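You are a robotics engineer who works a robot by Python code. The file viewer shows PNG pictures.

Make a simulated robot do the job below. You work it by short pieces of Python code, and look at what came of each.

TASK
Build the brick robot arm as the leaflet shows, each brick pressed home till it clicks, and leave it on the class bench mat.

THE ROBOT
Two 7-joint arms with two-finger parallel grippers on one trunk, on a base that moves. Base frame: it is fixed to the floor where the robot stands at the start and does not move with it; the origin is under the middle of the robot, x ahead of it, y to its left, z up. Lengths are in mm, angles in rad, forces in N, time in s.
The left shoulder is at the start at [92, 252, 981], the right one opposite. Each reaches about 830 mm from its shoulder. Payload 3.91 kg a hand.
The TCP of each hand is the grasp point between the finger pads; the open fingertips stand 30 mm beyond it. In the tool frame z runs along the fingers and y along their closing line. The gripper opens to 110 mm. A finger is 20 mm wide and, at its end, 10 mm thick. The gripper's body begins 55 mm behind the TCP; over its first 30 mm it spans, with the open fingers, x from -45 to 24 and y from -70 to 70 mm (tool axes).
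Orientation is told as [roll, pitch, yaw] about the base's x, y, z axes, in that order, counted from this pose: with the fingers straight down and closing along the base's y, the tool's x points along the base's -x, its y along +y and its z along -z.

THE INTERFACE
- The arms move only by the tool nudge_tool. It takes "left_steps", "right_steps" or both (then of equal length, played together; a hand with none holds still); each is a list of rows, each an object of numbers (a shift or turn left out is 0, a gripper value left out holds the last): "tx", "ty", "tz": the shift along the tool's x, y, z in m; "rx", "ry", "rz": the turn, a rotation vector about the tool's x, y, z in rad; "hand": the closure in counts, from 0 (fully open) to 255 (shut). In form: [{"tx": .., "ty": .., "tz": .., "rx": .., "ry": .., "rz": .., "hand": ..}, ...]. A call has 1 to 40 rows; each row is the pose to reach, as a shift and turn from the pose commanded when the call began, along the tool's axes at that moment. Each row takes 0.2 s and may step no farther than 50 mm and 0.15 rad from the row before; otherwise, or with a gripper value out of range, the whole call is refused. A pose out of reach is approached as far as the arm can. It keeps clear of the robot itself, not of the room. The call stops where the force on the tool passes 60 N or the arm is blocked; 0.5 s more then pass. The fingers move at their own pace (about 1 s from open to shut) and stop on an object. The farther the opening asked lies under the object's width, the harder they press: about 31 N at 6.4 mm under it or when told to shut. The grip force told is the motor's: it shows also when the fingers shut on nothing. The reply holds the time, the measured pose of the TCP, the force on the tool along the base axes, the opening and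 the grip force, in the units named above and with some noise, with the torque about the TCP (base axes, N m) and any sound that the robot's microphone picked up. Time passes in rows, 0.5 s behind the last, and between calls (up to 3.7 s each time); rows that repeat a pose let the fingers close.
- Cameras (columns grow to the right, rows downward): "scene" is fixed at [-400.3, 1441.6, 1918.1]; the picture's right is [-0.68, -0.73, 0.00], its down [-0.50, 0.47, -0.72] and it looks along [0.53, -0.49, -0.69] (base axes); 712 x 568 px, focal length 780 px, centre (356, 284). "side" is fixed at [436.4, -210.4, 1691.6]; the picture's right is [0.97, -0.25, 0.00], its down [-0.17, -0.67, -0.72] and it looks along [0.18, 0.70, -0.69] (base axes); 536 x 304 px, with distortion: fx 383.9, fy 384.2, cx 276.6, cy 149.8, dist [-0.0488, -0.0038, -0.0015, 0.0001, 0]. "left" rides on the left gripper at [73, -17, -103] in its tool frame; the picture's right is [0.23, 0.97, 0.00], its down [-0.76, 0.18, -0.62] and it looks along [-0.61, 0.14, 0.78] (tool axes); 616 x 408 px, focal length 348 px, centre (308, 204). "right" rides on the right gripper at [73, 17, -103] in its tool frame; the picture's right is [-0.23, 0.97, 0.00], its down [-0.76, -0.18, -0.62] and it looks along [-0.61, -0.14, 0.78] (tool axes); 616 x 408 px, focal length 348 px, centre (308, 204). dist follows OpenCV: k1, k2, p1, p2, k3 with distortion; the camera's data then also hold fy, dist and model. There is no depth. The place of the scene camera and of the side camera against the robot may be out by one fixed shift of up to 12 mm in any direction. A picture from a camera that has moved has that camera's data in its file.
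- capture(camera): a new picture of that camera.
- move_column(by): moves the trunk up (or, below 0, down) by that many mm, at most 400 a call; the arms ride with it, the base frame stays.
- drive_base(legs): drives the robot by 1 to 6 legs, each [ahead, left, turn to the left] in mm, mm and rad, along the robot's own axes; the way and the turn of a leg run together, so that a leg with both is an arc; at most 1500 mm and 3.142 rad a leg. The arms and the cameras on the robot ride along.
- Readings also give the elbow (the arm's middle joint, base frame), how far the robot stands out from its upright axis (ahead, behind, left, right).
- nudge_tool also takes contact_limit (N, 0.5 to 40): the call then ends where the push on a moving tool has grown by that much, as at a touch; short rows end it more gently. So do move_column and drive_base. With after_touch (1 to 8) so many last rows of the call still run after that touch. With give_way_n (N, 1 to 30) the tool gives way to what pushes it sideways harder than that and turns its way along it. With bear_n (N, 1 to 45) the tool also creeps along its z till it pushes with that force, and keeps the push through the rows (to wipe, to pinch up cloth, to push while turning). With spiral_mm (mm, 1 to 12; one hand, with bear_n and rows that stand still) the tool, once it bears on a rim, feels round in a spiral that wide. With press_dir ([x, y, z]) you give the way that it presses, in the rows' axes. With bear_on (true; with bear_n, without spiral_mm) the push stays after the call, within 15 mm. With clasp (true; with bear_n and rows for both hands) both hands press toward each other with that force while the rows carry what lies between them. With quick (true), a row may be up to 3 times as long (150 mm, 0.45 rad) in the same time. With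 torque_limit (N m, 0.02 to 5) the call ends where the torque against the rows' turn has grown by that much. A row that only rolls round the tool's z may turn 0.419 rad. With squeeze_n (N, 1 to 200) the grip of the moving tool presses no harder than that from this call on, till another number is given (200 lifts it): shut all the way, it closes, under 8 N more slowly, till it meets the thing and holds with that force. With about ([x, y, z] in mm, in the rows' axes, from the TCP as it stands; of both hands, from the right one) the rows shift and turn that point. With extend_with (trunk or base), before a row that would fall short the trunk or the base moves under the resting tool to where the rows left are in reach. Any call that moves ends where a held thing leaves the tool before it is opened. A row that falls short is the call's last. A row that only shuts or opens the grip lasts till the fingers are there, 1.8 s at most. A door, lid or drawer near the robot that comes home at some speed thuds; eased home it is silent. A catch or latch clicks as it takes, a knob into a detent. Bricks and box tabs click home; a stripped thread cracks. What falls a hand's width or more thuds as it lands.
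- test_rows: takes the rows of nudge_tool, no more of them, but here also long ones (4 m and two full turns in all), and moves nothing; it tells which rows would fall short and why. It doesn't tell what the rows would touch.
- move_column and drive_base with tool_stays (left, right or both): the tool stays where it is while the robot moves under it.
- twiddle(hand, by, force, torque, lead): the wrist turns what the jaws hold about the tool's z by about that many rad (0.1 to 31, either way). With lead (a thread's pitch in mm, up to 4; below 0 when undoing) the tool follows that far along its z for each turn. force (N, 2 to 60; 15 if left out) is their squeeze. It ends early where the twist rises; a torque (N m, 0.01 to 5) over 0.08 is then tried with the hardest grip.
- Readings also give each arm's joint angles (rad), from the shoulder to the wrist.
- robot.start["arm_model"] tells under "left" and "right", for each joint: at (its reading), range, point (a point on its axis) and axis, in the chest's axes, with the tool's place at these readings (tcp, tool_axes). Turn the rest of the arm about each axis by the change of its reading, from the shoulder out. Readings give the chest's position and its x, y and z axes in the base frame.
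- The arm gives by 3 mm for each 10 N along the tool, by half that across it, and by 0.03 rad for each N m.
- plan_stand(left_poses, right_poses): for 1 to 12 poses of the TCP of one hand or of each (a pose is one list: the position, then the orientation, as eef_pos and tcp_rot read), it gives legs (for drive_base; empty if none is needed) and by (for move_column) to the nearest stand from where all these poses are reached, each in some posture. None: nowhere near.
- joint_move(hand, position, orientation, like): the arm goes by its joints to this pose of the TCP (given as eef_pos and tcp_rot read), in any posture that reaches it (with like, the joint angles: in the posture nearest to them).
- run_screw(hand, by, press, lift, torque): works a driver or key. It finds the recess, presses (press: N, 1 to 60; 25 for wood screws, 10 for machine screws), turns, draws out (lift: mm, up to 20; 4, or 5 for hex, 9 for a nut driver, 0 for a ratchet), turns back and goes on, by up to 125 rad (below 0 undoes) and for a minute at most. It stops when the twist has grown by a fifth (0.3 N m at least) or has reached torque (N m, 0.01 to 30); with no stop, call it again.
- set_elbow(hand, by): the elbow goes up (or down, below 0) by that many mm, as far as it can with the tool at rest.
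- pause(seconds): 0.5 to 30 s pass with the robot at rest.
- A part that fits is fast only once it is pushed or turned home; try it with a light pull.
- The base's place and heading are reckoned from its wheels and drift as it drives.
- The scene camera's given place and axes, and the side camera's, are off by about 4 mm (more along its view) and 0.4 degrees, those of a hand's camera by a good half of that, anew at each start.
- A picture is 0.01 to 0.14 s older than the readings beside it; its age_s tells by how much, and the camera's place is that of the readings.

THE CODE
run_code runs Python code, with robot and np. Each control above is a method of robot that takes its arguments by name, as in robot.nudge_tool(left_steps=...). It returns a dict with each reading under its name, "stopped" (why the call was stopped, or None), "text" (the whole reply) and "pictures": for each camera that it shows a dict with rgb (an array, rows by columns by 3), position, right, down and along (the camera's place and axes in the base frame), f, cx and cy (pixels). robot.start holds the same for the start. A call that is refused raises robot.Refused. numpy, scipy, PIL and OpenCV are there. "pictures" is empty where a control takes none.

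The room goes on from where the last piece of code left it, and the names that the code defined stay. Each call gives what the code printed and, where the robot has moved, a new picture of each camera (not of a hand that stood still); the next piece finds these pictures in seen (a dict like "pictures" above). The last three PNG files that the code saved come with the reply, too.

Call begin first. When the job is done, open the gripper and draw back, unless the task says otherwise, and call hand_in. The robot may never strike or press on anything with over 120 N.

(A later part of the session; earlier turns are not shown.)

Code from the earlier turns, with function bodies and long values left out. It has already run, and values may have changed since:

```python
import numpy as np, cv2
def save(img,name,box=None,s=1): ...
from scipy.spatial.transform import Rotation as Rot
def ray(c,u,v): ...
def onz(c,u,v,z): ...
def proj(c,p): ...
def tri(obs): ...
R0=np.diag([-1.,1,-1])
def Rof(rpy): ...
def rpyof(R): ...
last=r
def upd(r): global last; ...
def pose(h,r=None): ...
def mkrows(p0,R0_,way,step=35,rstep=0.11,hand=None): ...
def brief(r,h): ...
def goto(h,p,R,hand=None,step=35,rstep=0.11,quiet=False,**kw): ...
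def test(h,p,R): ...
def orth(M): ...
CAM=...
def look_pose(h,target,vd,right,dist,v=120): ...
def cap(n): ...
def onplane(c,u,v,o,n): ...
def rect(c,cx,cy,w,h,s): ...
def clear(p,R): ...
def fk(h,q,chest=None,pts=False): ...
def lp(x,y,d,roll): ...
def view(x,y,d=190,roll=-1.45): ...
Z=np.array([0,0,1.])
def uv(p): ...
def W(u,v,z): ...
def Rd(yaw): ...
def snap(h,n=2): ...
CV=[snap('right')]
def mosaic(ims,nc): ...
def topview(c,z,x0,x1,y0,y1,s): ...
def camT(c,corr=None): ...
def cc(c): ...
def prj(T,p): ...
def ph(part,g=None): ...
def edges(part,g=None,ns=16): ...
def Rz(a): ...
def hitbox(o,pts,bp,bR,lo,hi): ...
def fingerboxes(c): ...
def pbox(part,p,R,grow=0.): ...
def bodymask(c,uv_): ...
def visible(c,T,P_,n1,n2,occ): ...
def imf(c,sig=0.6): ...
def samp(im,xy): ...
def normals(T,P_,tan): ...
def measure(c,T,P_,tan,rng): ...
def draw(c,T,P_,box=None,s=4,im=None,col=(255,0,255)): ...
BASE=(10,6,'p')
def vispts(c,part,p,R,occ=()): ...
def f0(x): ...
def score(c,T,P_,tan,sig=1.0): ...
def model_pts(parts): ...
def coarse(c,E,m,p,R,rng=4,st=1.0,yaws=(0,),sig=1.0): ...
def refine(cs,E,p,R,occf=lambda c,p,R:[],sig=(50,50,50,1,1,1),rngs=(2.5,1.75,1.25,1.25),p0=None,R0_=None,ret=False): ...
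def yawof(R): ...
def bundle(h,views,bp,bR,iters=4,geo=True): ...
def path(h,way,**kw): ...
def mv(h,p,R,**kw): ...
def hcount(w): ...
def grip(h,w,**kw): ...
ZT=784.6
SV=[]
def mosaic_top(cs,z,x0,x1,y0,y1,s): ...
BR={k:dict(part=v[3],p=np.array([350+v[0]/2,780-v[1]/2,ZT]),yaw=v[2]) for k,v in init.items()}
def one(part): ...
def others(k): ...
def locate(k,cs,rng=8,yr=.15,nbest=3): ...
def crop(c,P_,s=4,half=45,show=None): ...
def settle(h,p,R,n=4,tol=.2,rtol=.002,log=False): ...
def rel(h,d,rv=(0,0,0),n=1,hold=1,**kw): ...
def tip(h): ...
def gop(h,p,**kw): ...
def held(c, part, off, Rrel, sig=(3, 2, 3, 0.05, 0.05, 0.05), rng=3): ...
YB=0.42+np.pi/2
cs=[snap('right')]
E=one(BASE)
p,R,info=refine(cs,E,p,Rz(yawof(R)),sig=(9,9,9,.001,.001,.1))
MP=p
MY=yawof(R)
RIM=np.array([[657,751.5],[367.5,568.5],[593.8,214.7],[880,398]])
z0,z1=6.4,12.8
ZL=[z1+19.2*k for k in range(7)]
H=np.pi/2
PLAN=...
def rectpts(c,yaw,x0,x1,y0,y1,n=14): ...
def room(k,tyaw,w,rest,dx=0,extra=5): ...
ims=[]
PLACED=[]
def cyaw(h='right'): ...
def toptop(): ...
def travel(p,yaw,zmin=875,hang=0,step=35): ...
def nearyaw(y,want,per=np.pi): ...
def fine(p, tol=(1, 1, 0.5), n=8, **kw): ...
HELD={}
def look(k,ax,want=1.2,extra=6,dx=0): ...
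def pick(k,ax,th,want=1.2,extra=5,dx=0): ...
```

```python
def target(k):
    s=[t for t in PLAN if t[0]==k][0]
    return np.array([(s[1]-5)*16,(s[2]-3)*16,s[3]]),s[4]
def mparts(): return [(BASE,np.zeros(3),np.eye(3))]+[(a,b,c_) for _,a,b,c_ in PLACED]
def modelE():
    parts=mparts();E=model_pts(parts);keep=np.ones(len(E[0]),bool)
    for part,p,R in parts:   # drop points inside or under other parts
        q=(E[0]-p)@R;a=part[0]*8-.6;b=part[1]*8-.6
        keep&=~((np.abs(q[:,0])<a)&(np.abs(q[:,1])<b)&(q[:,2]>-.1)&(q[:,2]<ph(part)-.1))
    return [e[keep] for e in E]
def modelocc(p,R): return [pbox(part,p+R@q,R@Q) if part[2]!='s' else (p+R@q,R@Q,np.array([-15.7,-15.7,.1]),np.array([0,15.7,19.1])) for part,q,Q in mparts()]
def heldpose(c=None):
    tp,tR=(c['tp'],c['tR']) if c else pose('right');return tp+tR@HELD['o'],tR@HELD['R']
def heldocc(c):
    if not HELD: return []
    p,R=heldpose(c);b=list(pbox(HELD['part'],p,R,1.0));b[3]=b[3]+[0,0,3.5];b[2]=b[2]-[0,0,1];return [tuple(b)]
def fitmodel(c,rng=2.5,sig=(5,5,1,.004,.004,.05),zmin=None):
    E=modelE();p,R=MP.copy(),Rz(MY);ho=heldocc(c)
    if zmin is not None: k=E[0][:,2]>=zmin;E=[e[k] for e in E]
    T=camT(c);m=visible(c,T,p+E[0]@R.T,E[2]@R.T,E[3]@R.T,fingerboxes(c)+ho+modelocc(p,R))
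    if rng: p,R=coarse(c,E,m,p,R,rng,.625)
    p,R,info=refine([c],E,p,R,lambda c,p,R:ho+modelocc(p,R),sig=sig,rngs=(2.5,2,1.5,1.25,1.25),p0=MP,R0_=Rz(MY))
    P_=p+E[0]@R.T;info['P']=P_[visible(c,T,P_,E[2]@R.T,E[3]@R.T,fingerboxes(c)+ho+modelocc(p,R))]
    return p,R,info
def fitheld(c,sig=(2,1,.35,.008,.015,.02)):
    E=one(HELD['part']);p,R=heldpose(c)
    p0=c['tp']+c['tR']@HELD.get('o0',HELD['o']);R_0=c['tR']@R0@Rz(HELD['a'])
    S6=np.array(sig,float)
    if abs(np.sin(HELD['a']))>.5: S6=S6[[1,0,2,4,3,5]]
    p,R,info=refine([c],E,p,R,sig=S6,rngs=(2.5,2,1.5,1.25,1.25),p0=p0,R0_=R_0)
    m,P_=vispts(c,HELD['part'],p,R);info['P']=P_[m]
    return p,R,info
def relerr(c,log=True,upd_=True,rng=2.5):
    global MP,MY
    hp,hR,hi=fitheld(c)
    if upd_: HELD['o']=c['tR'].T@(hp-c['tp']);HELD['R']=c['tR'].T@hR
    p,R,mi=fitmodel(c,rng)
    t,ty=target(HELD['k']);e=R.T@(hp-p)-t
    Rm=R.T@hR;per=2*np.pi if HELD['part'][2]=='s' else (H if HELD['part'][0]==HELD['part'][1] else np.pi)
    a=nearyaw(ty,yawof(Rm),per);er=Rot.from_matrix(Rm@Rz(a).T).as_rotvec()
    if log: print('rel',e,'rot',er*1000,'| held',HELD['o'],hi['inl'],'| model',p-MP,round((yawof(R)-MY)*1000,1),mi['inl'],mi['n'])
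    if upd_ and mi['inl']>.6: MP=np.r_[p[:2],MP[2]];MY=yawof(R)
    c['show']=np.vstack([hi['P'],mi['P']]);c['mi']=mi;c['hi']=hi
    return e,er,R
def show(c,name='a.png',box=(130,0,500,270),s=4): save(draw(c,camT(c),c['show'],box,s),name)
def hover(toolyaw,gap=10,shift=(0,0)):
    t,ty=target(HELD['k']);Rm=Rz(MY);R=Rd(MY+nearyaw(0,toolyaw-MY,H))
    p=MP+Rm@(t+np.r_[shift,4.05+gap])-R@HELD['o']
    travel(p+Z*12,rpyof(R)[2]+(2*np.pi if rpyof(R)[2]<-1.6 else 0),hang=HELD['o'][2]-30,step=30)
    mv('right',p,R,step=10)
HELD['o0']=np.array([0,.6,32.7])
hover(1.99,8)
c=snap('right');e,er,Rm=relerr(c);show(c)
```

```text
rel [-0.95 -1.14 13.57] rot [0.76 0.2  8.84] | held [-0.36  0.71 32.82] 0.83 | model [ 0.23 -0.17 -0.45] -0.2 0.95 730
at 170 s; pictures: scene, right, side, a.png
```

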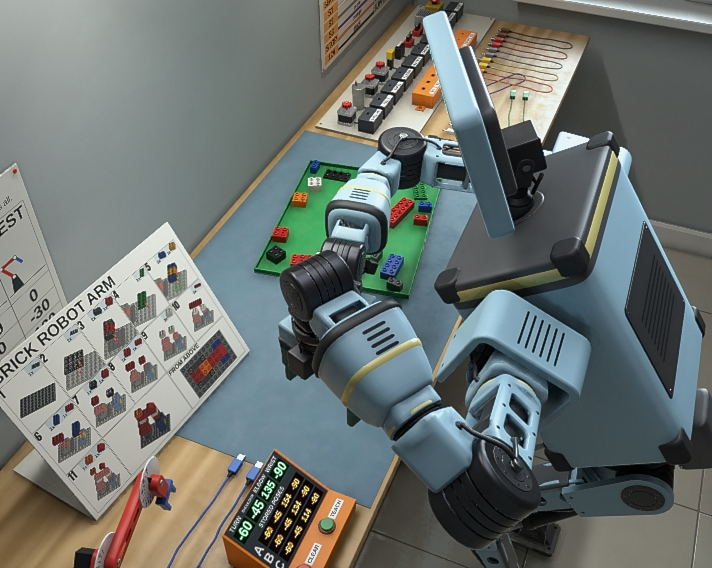

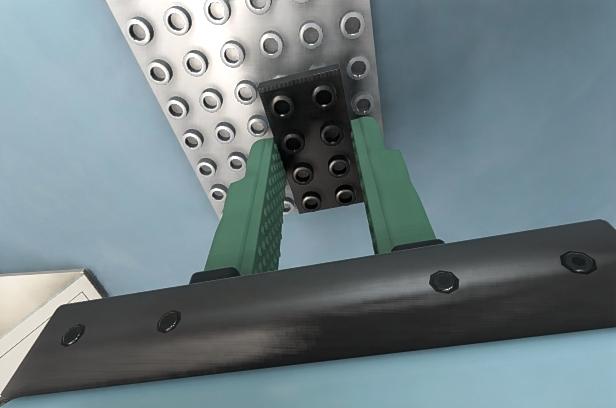

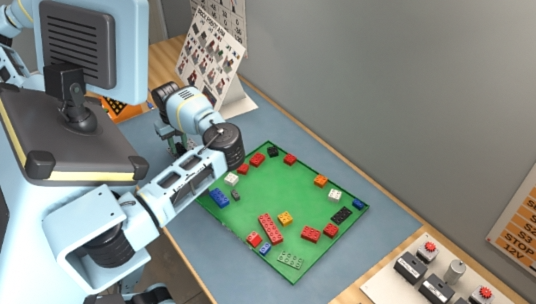

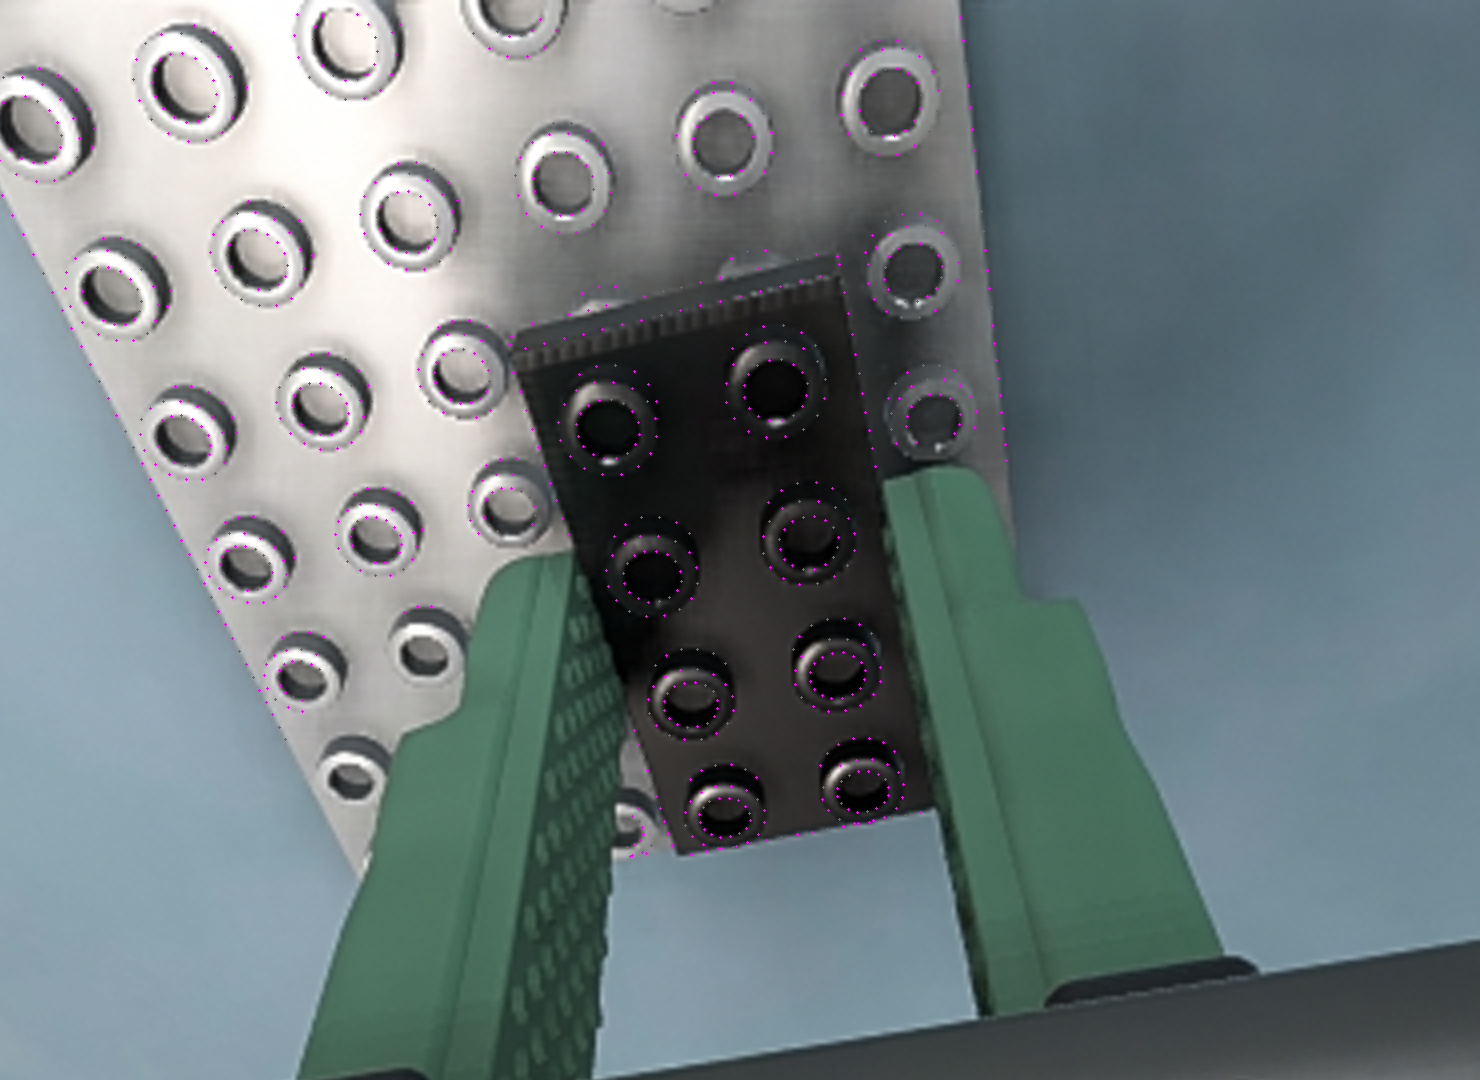

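```python
def align(gap=2.8,tol=.4,n=14,shift=(0,0),rtol=.006,log=True):
    cum=np.zeros(3);B=[];flip=1;nrot=0
    goal=np.r_[shift,4.05+gap]
    for i in range(n):
        c=snap('right',1);e,er,Rm=relerr(c,log,rng=2.5 if i==0 else 1.25);d=e-goal
        needrot=(abs(er[2])>rtol or np.abs(er[:2]).max()>.012) and nrot<4
        B.append(d-cum)
        if not needrot and np.linalg.norm(d[:2])<tol and abs(d[2])<1.8 and len(B)>=2: break
        if i==n-1: break
        want=-np.mean(B,0)+np.array([0,0,.6*flip]);flip=-flip;dd=want-cum
        rv=np.zeros(3);dw=Rm@dd
        if needrot:
            rv=-Rm@(er*[.7,.7,1])*(1 if nrot==0 else .6);nrot+=1;dw=dw-np.cross(rv,pose('right')[1]@HELD['o'])
        r=rel('right',dw,rv,contact_limit=4);cum=want
        if r['stopped']: print('touch in align',r['right_contact_force']);break
    return c,e,er,-np.mean(B,0)-cum
c,e,er,rest=align()
print('cmd offset left',rest);p0=pose('right')[0]
r=upd(robot.nudge_tool(right_steps=[{}]*8,bear_n=3));brief(r,'right');print(pose('right')[0]-p0)
c=snap('right');e,er,Rm=relerr(c);show(c);brief(last,'right')
```

```text
rel [-0.99 -1.11 13.62] rot [0.57 0.23 8.67] | held [-0.4   0.69 32.84] 0.81 | model [-0.01 -0.   -0.41] -0.1 0.95 730
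rel [0.   0.81 8.43] rot [ 2.59 -7.33 -0.15] | held [ 0.11  0.19 32.87] 0.82 | model [ 0.19 -0.29 -0.54] -0.4 0.95 707
rel [ 0.87 -0.2   5.76] rot [ 3.63 -6.89 -3.12] | held [ 0.28  0.86 32.81] 0.67 | model [-0.62  0.25 -0.03] 2.4 0.93 751
rel [ 0.07 -1.03  5.52] rot [ 3.27  5.3  -2.36] | held [ 0.77  0.64 32.67] 0.68 | model [ 0.73 -1.59 -0.25] -1.9 0.96 757
rel [ 1.4  -0.63  5.15] rot [3.19 1.3  0.18] | held [ 1.12  0.46 32.71] 0.7 | model [-0.47  0.82  0.21] 1.2 0.95 774
rel [-1.13 -0.35  7.33] rot [2.77 0.37 0.05] | held [ 0.07 -0.07 32.8 ] 0.82 | model [ 1.1   0.41 -1.28] -1.6 0.96 724
rel [-1.19 -1.09  7.19] rot [3.31 3.16 4.12] | held [ 0.8  -0.33 32.61] 0.61 | model [ 0.54 -1.31 -1.04] 0.4 0.94 743
rel [1.42 0.01 8.09] rot [ 2.92 19.68  3.98] | held [ 0.62  0.18 32.55] 0.56 | model [-1.51  1.19 -0.89] -0.3 0.95 722
rel [ 0.03 -0.81  6.78] rot [ 6.66  6.06 -4.15] | held [ 0.51 -0.06 32.59] 0.58 | model [ 0.1  -0.33 -1.  ] 0.1 0.94 746
rel [-1.43 -0.3   6.31] rot [ 5.92 -4.5  -0.54] | held [-0.13  0.09 32.75] 0.85 | model [-0.23  0.13 -0.49] 1.8 0.95 728
rel [-1.16 -0.34  5.65] rot [ 5.09 -5.9  -0.52] | held [-0.67 -0.33 32.76] 0.84 | model [ 0.6   0.45 -0.36] 0.1 0.95 736
rel [-2.37  0.84  6.94] rot [ 5.79 -7.76 -6.37] | held [-0.72 -0.19 32.7 ] 0.66 | model [-0.35 -0.84 -0.18] -1.0 0.96 727
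rel [-0.49 -0.41  6.58] rot [  5.86 -14.16  -0.53] | held [-0.1   0.34 32.85] 0.84 | model [-0.13  0.09 -0.98] -2.2 0.95 744
rel [-0.94 -0.31  6.96] rot [-6.92 -3.91 -0.63] | held [-0.36  0.75 32.82] 0.82 | model [-0.77  0.04 -0.52] 2.1 0.95 726
cmd offset left [ 0.07  0.02 -0.56]
right pos [359.3, 767.2, 825.0] rot [0.007, 0.003, 1.981] F [-0.9, 0.0, 4.5] M [-0.08, -0.1, 0.06] w 30.9 g 31.2 stop None
    ["right joints allow a turn about the tool's z of: [2.793, -2.967]", 'stops so far: 1']
[ 1.4  0.5 -2.7]
rel [-1.49 -0.18  3.88] rot [-5.33 -1.03 -0.96] | held [-0.61  1.57 32.71] 0.88 | model [ 0.71 -0.17 -0.01] 0.1 0.95 758
right pos [359.3, 767.2, 825.0] rot [0.007, 0.003, 1.981] F [-1.0, 0.1, 4.3] M [-0.1, -0.09, 0.02] w 30.9 g 30.5 stop None
    ['stops so far: 1']
at 187 s; pictures: scene, right, side, a.png
```

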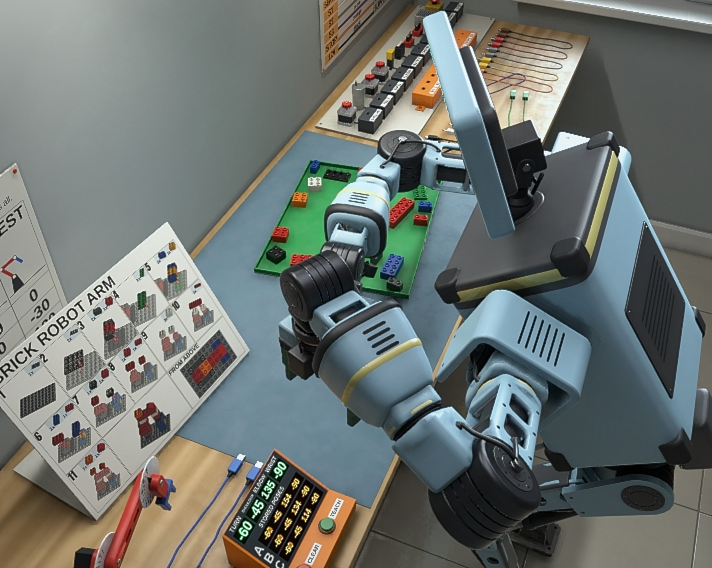

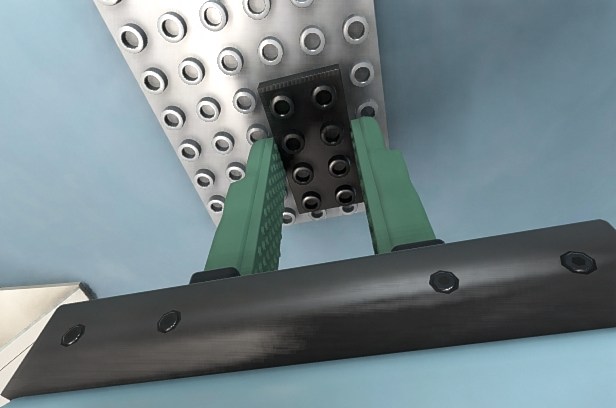

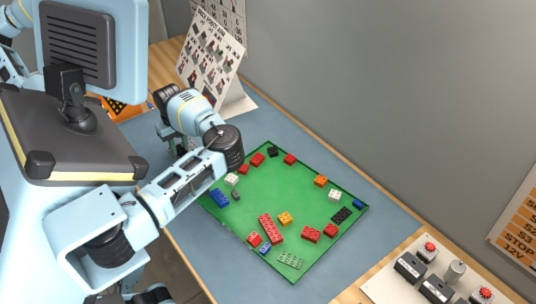

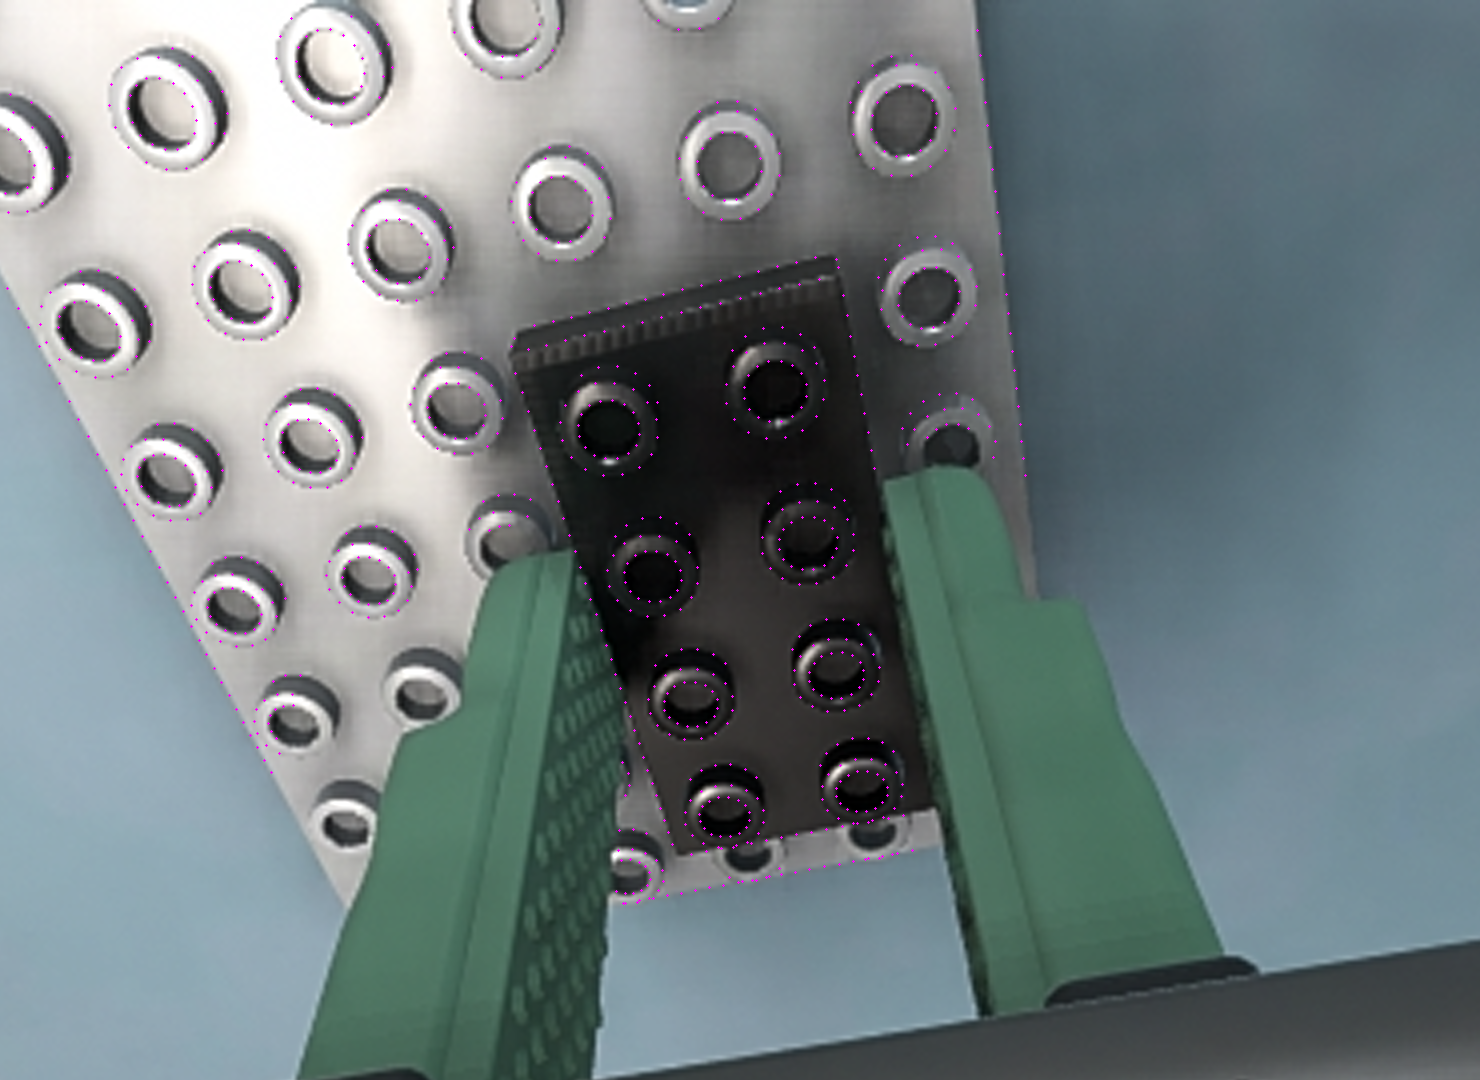

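```python
def snap(h,n=2):
    r=upd(robot.pause(seconds=0.5))
    cs=[cap(h) for i in range(n)]
    c=dict(cs[-1]); c['rgb']=np.mean([k['rgb'] for k in cs],0).round().astype(np.uint8)
    c['rp'],c['rR']=pose(h); c['h']=h; c['w']=r[h+'_width']
    Rc=orth(np.stack([c['right'],c['down'],c['along']],1));c['tR']=Rc@CAM[h][1].T;c['tp']=c['position']-c['tR']@CAM[h][0]
    return c
for c_ in CV[1:]:
    Rc=c_['_R'];tR=Rc@CAM['right'][1].T;tp=c_['position']-tR@CAM['right'][0]
    print(c_['tR'].T@(tp-c_['tp']),Rot.from_matrix(c_['tR'].T@tR).as_rotvec()*1000)
c=snap('right');e,er,Rm=relerr(c)
r=rel('right',-Rm@np.r_[e[:2],0],n=4,hold=4,bear_n=3);brief(r,'right')
c=snap('right');e,er,Rm=relerr(c);brief(last,'right')
```

```text
[1.13 1.42 0.81] [-1.48 -1.11 -2.44]
[ 1.24 -0.9   0.61] [-1.28 -1.24 -2.41]
[ 1.   -0.95  0.6 ] [ 1.81  1.59 -2.04]
[ 0.63 -1.1  -0.31] [ 1.9   1.96 -1.35]
[ 0.78  1.58 -1.71] [3.55 1.99 0.65]
[ 0.61  0.97 -0.54] [ 0.22 -2.11  1.96]
[-0.11  0.43 -0.26] [-0.53  1.57 -0.43]
[-0.16  1.55 -0.33] [-3.2   2.37 -3.34]
[-1.11 -0.14  0.84] [ 0.41  0.52 -1.77]
[-1.86 -1.11  0.82] [ 1.64 -0.15 -1.06]
[-0.03  0.34  0.85] [ 1.8   0.18 -1.87]
[ 0.9  -0.35  0.85] [ 0.29  2.16 -0.41]
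[ 1.6   0.87 -1.48] [-1.87  1.84 -1.36]
[-0.19 -1.33  0.18] [ 0.36  1.34 -0.25]
[-0.75  1.1  -0.77] [-0.66  0.79 -1.91]
[-0.41  1.7  -0.37] [-1.07 -0.54 -3.82]
[ 0.21 -0.24  0.62] [-1.19 -1.16  1.53]
[-0.84  1.87 -1.29] [-0.47  1.49 -1.9 ]
rel [-1.09 -2.04  4.89] rot [ -2.64 -14.02  -5.27] | held [ 0.22  1.41 32.78] 0.67 | model [ 0.01  0.   -0.02] -0.0 0.95 765
right pos [360.1, 766.7, 826.9] rot [0.008, 0.003, 1.982] F [-1.3, 0.3, 2.8] M [-0.07, 0.02, -0.02] w 30.9 g 31.0 stop None
    ["right joints allow a turn about the tool's z of: [2.967, -2.967]", 'stops so far: 1']
rel [-0.11 -0.32  4.77] rot [-5.55 -9.93 -5.37] | held [ 0.24  1.36 32.8 ] 0.67 | model [ 1.35 -0.72 -0.73] -1.6 0.96 771
right pos [360.1, 766.7, 826.9] rot [0.008, 0.003, 1.982] F [-1.3, -0.5, 3.4] M [-0.01, 0.02, -0.01] w 30.9 g 30.7 stop None
    ['stops so far: 1']
at 190 s; pictures: scene, side
```

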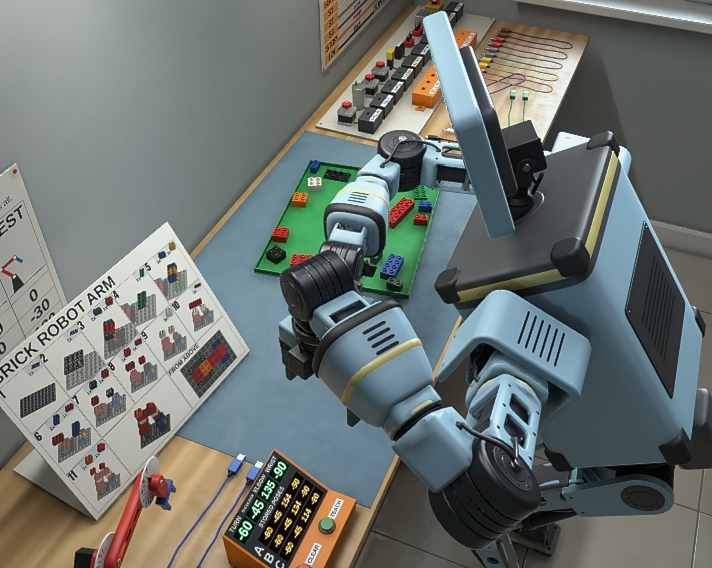

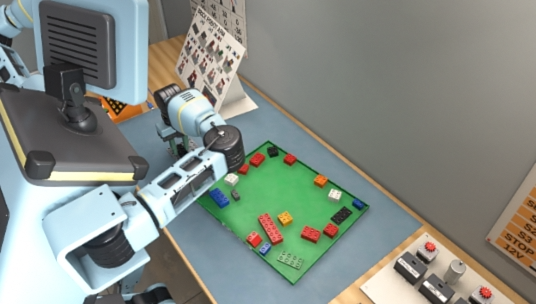

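```python
def initheld(c,rng=3):
    E=one(HELD['part']);p=c['tp']+c['tR']@HELD['o0'];R=c['tR']@R0@Rz(HELD['a'])
    m,_=vispts(c,HELD['part'],p,R);p,R=coarse(c,E,m,p,R,rng,.4,(-.01,0,.01),.8)
    HELD['o']=c['tR'].T@(p-c['tp']);HELD['R']=c['tR'].T@R;HELD['o0'][:2]=HELD['o'][:2]
initheld(c);print(HELD['o'])
e,er,Rm=relerr(c);e,er,Rm=relerr(c);show(c)
p,R,i=fitheld(c,sig=(2,2,3,.02,.02,.02));print(c['tR'].T@(p-c['tp']),i['inl'],i['sd'])
```

```text
[ 0.6 -0.4 32.7]
rel [0.08 1.39 4.71] rot [-6.48 -5.61 -1.16] | held [ 0.42 -0.35 32.85] 0.83 | model [-0.   -0.   -0.73] 0.0 0.96 756
rel [0.08 1.39 4.71] rot [-6.52 -5.62 -1.04] | held [ 0.42 -0.35 32.85] 0.83 | model [ 0.   -0.   -0.73] 0.0 0.96 757
[-0.13 -0.44 33.69] 0.88 [0.36 0.16 0.56 0.01 0.01 0.  ]
at 190 s; pictures: a.png
```

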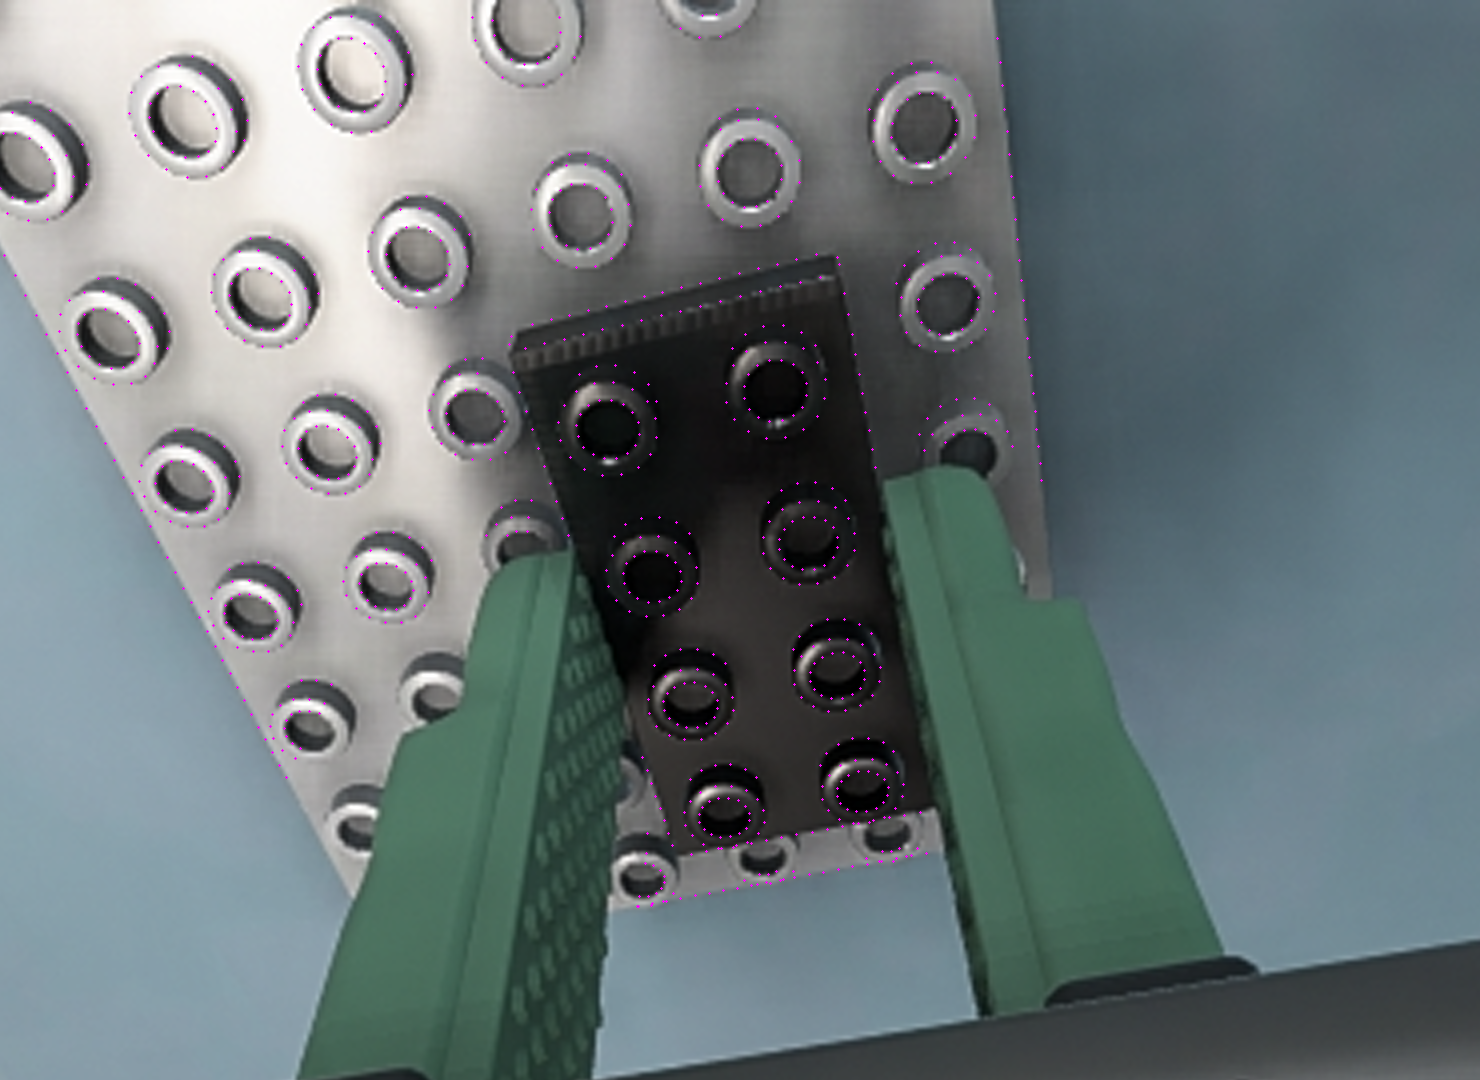

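```python
HELD['o0']=np.array([-.1,-.44,33.6]);e,er,Rm=relerr(c)
r=rel('right',-Rm@np.r_[e[:2],0],n=4,hold=4,bear_n=3);brief(r,'right')
c=snap('right');e,er,Rm=relerr(c);brief(last,'right')
```

```text
rel [-0.43  1.48  3.92] rot [-6.42  0.91 -1.21] | held [-0.1  -0.44 33.64] 0.88 | model [-0.    0.   -0.73] -0.0 0.96 756
right pos [359.8, 765.3, 824.2] rot [0.005, 0.001, 1.98] F [0.5, -1.1, 2.6] M [-0.03, 0.01, -0.04] w 30.9 g 30.9 stop None
    ["right joints allow a turn about the tool's z of: [2.793, -2.967]", 'stops so far: 1']
rel [-0.14  0.05  3.36] rot [-4.25  0.37 -1.64] | held [-0.09 -0.43 33.63] 0.88 | model [-0.69  0.78  0.17] 1.2 0.95 784
right pos [359.8, 765.3, 824.2] rot [0.005, 0.001, 1.982] F [-0.3, 0.4, 2.4] M [0.0, -0.04, -0.01] w 30.9 g 30.9 stop None
    ['stops so far: 1']
at 192 s; pictures: scene, side
```

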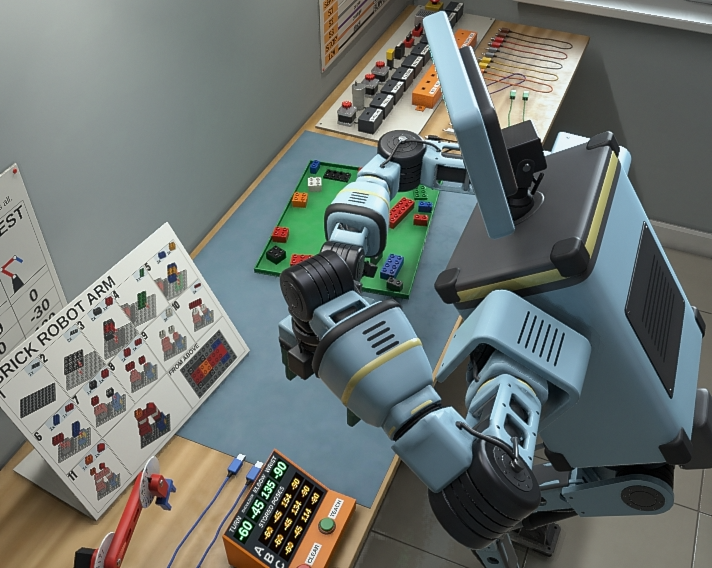

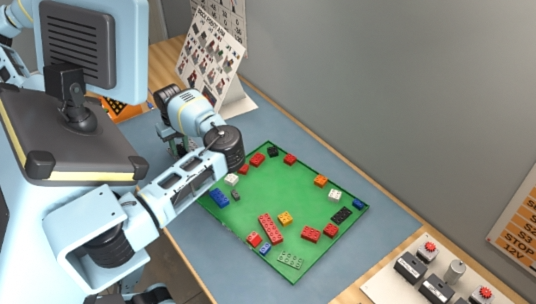

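```python
def extras(r): return [l for l in r['text'].split('\n') if not l.startswith(('left_','right_','clock','trunk travel','robot x','stands out','chest ','stops so far')) and 'joints allow' not in l]
def bear(F,n=8,**kw):
    r=upd(robot.nudge_tool(right_steps=[{}]*n,bear_n=F,**kw));print('bear',F,'F',r['right_contact_force'],'z',r['right_eef_pos'][2],'w',r['right_width'],extras(r));return r
for F in(10,20):
    r=bear(F);c=snap('right');e,er,Rm=relerr(c)
show(c)
```

```text
bear 10 F [1.3, -0.9, 10.0] z 823.8 w 30.9 []
rel [-0.14  0.05  2.94] rot [-2.94  1.27 -1.65] | held [-0.09 -0.43 33.63] 0.88 | model [-0.08  0.08  0.17] -0.0 0.95 782
bear 20 F [0.6, -1.3, 19.4] z 824.3 w 30.9 []
rel [-0.16  0.06  2.43] rot [-3.85  3.07 -1.33] | held [-0.1  -0.44 33.63] 0.87 | model [-0.49  0.14 -0.37] -1.8 0.94 783
at 197 s; pictures: scene, side, a.png
```

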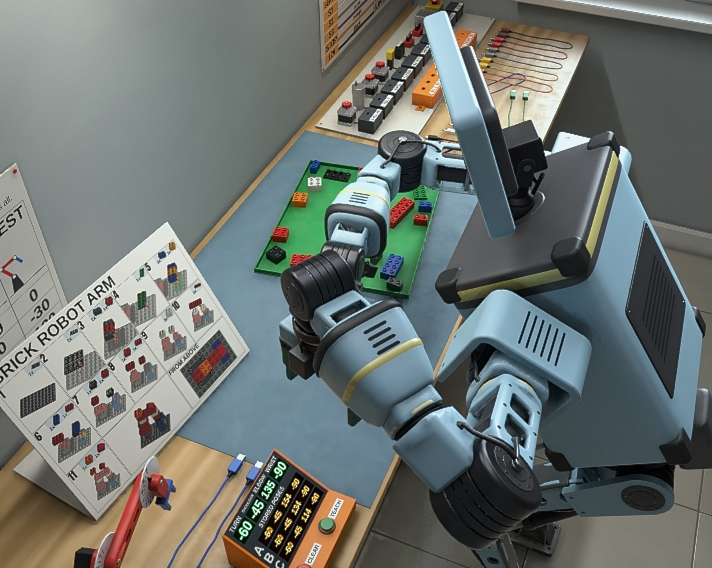

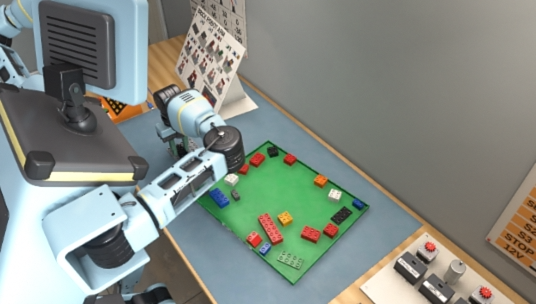

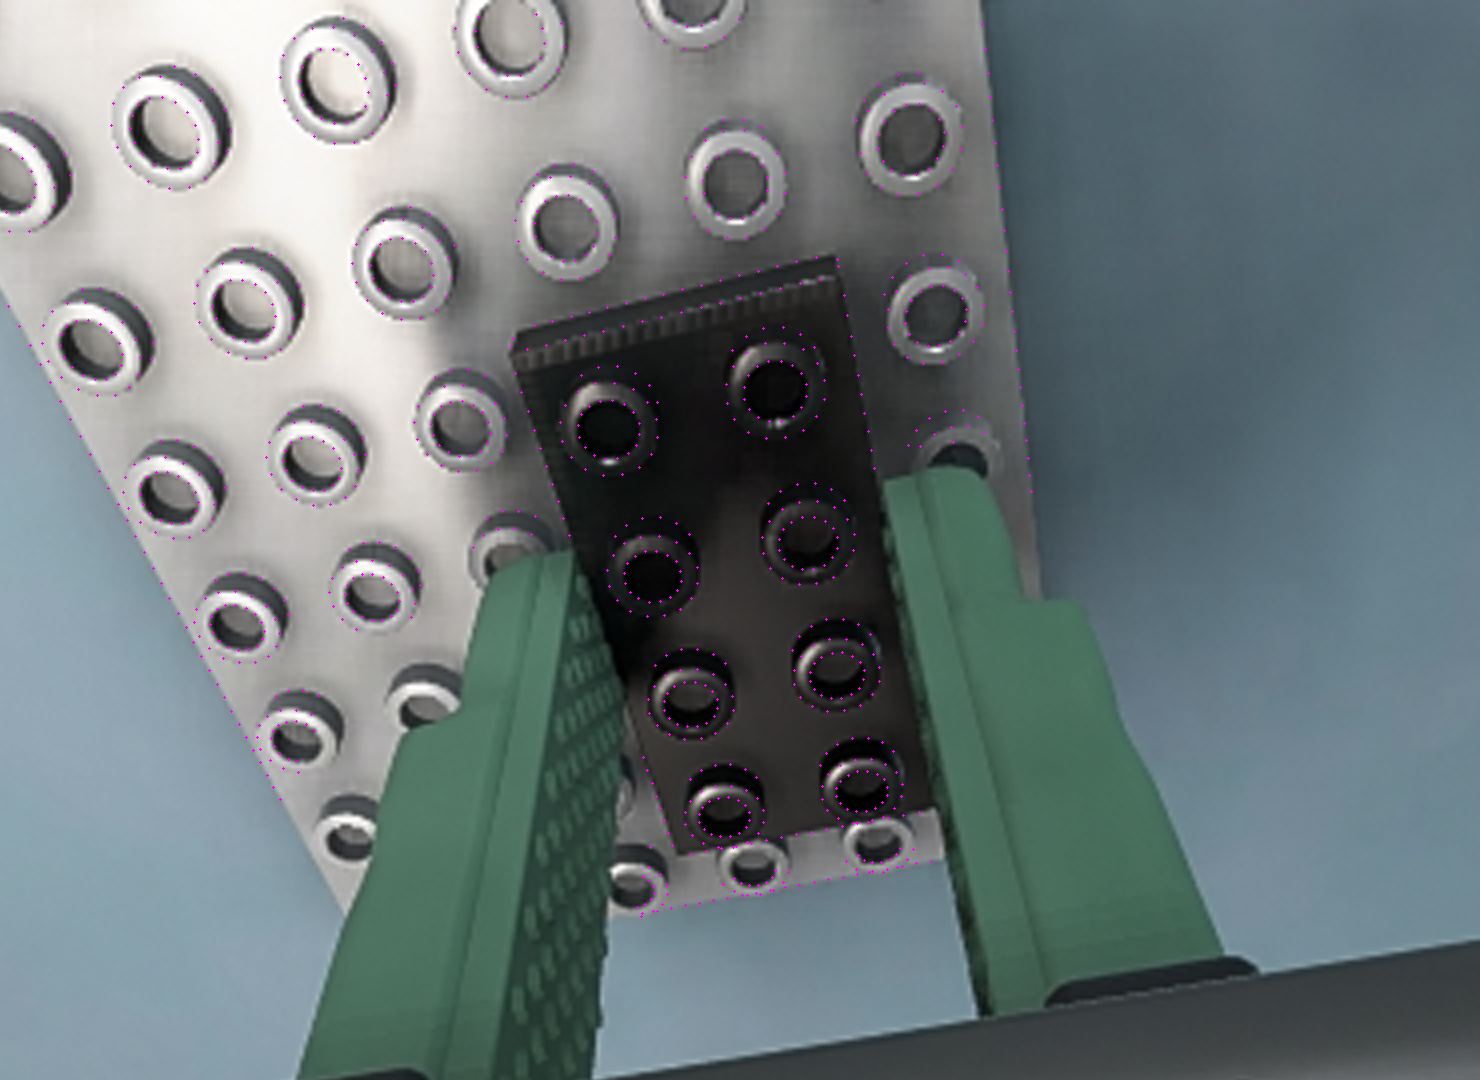

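```python
for F in(30,40):
    r=bear(F);c=snap('right');e,er,Rm=relerr(c)
    if 'click' in r['text'].lower(): break
```

```text
bear 30 F [0.7, -2.9, 31.6] z 823.2 w 30.9 []
rel [-0.17  0.06  0.89] rot [ 0.27  3.51 -1.43] | held [-0.09 -0.43 33.62] 0.87 | model [-0.43 -0.21 -0.62] 1.8 0.96 793
bear 40 F [1.3, -4.2, 40.5] z 823.2 w 30.9 []
rel [-0.17  0.07  0.89] rot [ 0.37  3.55 -1.54] | held [-0.09 -0.43 33.62] 0.86 | model [ 0.01  0.02 -0.7 ] 0.1 0.96 793
at 201 s; pictures: scene, side
```

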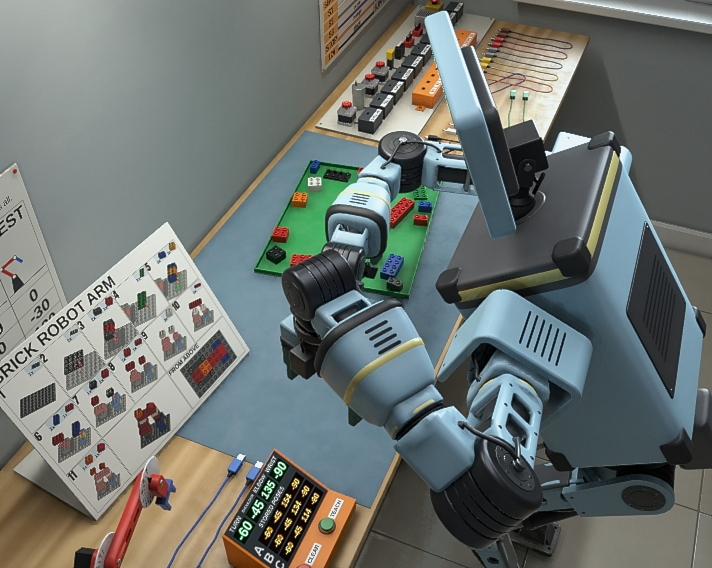

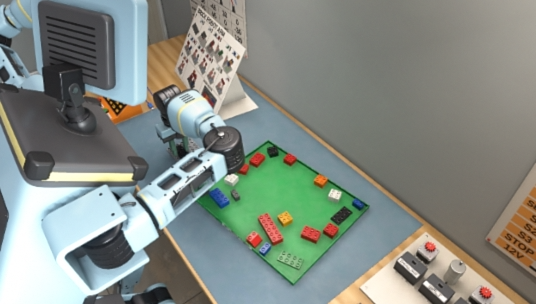

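```python
bear(2)
grip('right',40);r=rel('right',(0,0,14),n=3);print(extras(r))
def fitplaced(c,k,part,a,zg=0.5,sig=(.3,.3,2,.02,.02,.01)):
    p,R,mi=fitmodel(c);t,_=target(k)
    q,Q,info=refine([c],one(part),p+R@(t+Z*zg),R@Rz(a),lambda c,p_,R_:modelocc(p,R),sig=sig,rngs=(2,1.5,1.25,1.25))
    return R.T@(q-p)-t,Rot.from_matrix(R.T@Q@Rz(a).T).as_rotvec()*1000,info,p,R
HB=dict(HELD)
c=snap('right');HELD.clear()
e,er,info,p,R=fitplaced(c,'blackPb',HB['part'],0,sig=(.05,.05,2,.02,.02,.01));print(e,er,info['inl'])
r=grip('right',0)
tp=c['tp'];t,_=target('blackPb');goal=p+R@(t+Z*(6.4+4.05+30+3));print(goal-tp)
r=rel('right',goal-tp,n=2)
for F in(10,25,35):
    r=bear(F)
    if 'click' in r['text'].lower(): break
print(r['text'])
```

```text
bear 2 F [0.6, 0.4, 2.3] z 823.2 w 30.9 []
[]
[-0.    0.    1.06] [-3.84  0.55 -0.04] 0.88
[ 1.42  0.85 -4.78]
bear 10 F [0.1, -0.4, 8.1] z 829.5 w 0.0 []
bear 25 F [0.7, -2.9, 23.8] z 829.2 w 0.0 ['heard: click']
clock: 210.5
left_eef_pos: [141.8, 1004.5, 1079.9]
left_tcp_rot: [0.0, -0.001, 1.629]
left_contact_force: [0.9, 0.1, -0.7]
left_mean force: [-0.08, 0.13, 0.1]
left_moment: [0.0, -0.01, 0.01]
left_width: 109.8
left_gripper_force: 0.1
left_joint angles: [1.018, 1.993, 0.188, 2.068, -0.901, 1.878, -1.379]
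left_elbow: [-145.8, 1018.8, 1159.4]
right_eef_pos: [361.9, 766.6, 829.2]
right_tcp_rot: [-0.002, -0.001, 1.982]
right_contact_force: [0.7, -2.9, 23.8]
right_mean force: [1.04, -2.69, 22.77]
right_moment: [-0.13, 0.02, -0.04]
right_width: 0.0
right_gripper_force: 24.4
right_joint angles: [2.217, -0.086, -1.604, 1.583, 1.607, -1.532, 0.106]
right_elbow: [488.3, 486.3, 1029.6]
right joints allow a turn about the tool's z of: [2.967, -2.967]
trunk travel left (down, up): [-277.0, 237.0]
robot x, y, heading: [30.4, 489.6, 0.427]
stands out: [481.0, 319.0, 632.0, 312.0]
chest position: [91.9, 520.5, 1028.4]
chest axes: [[0.7495, 0.3368, -0.5699], [-0.4096, 0.9123, 0.0005], [0.5201, 0.233, 0.8217]]
heard: click
stops so far: 1
at 211 s; pictures: scene, right, side
```

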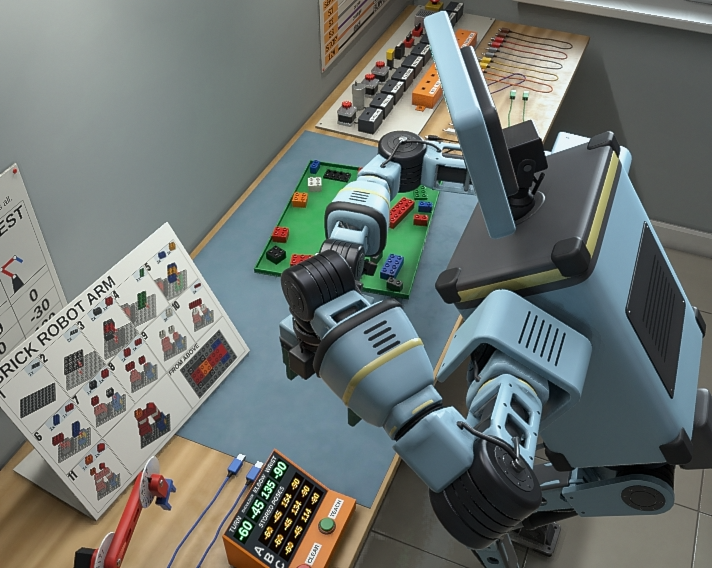

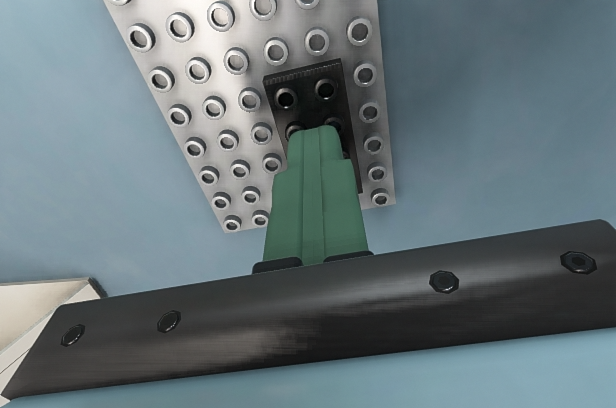

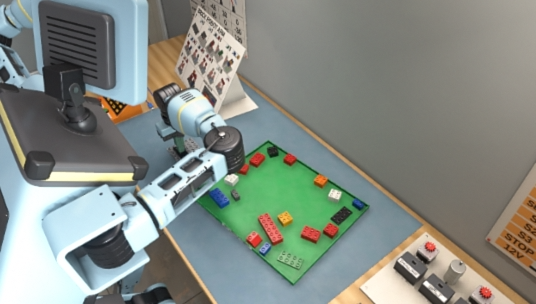

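```python
bear(2,4);rel('right',(0,0,20),n=2);grip('right',70)
c=snap('right')
e,er,info,p,R=fitplaced(c,'blackPb',HB['part'],0,sig=(.05,.05,2,.02,.02,.01));print('seat',e,er,info['inl'])
def commit(k,part):
    t,ty=target(k);PLACED.append((k,part,t,Rz(ty)))
commit('blackPb',HB['part']);CLICKS=['blackPb']
YC=-0.43
def relto(c,p,R=None,step=15,**kw):
    d=np.array(p)-c['tp'];rv=np.zeros(3) if R is None else Rot.from_matrix(R@c['tR'].T).as_rotvec()
    if np.linalg.norm(rv)<.006: rv=np.zeros(3)
    r=rel('right',d,rv,n=max(1,int(np.ceil(np.linalg.norm(d)/step))),**kw)
    if extras(r): print('  ',extras(r))
    return r
def pick(k,ax,th,want=1.2,extra=5,dx=0,zhov=27):
    b=BR[k];ty,w=look(k,ax,want);R=Rd(ty);h='right'
    rm=room(k,ty,w,list(BR),-dx,extra);print('room',rm,'toolyaw',round(ty,2))
    assert rm[0][0]>0 and (rm[1]>0 or th>=10)
    grip(h,w+2*extra+(6 if min(rm[0][0],rm[1])>6 else 0))
    def gp(): return b['p']+Z*(30+th)+R[:,0]*dx-R[:,1]*YC
    mv(h,np.r_[gp()[:2],ZT+30+zhov],R)
    for i in range(3):
        c=snap(h,1);p,Q,info,_=locate(k,[c],rng=2,yr=0);assert info['inl']>.6,info
        b['p']=np.r_[p[:2],ZT];b['yaw']=yawof(Q);R=Rd(nearyaw(b['yaw'],ty,H))
        g=gp()+Z*(p[2]-ZT);d=g-c['tp']
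        if np.linalg.norm(d[:2])<1.0 and Rot.from_matrix(R@c['tR'].T).magnitude()<.012 or i==2: break
        relto(c,np.r_[g[:2],c['tp'][2]],R)
    r=relto(c,g,None,step=4,contact_limit=4);assert not r['stopped'],'touched on the way down'
    r=grip(h,0);print('width',r['right_width'],r['right_gripper_force'],r['right_contact_force'])
    c=snap(h);p,Q,info,_=locate(k,[c],rng=2.5,yr=0)
    o0=c['tR'].T@(p-c['tp']);a=np.round(yawof(R0.T@c['tR'].T@Q)/H)*H
    r=rel(h,(0,0,6),n=2);print('lift F',r['right_contact_force'],extras(r));r=rel(h,(0,0,28),n=2)
    HELD.clear();HELD.update(k=k,part=b['part'],o=o0.copy(),o0=o0.copy(),R=R0@Rz(a),a=a)
    c=snap(h);initheld(c,1.2)
    p,R,i1=fitheld(c,sig=(2,2,3,.02,.02,.02));of=c['tR'].T@(p-c['tp'])
    p,R,i2=fitheld(c);HELD['o']=c['tR'].T@(p-c['tp']);HELD['R']=c['tR'].T@R
    print('held',HELD['o'],'at grasp',o0,'free fit',of,'rot',Rot.from_matrix((R0@Rz(a)).T@HELD['R']).as_rotvec()*1000,i2['inl'],'w',c['w'])
    save(np.hstack([b['im'],crop(c,i2['P'],3,90)]),'b.png')
    HELD['b']=BR.pop(k)
pick('blackPa','x',3.0,want=2.0,extra=4)
```

```text
bear 2 F [-0.3, 0.0, 2.5] z 829.3 w 0.0 []
seat [0.  0.  0.1] [ 0.   -0.61 -0.13] 0.87
seen blackPa [789.27 382.3  784.52] moved [-1.13 -2.13 -0.08] -0.002 inl 0.91 439
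room ((1.2, 'red2a'), 19.6) toolyaw 2.08
width 62.8 30.6 [0.1, 0.2, -0.4]
lift F [0.7, -0.2, 0.4] []
held [-0.26 -0.5  33.05] at grasp [-0.25 -0.49 33.13] free fit [-0.13 -0.47 32.82] rot [ 1.05  0.04 -0.71] 0.9 w 62.8
at 229 s; pictures: scene, right, side, b.png
```

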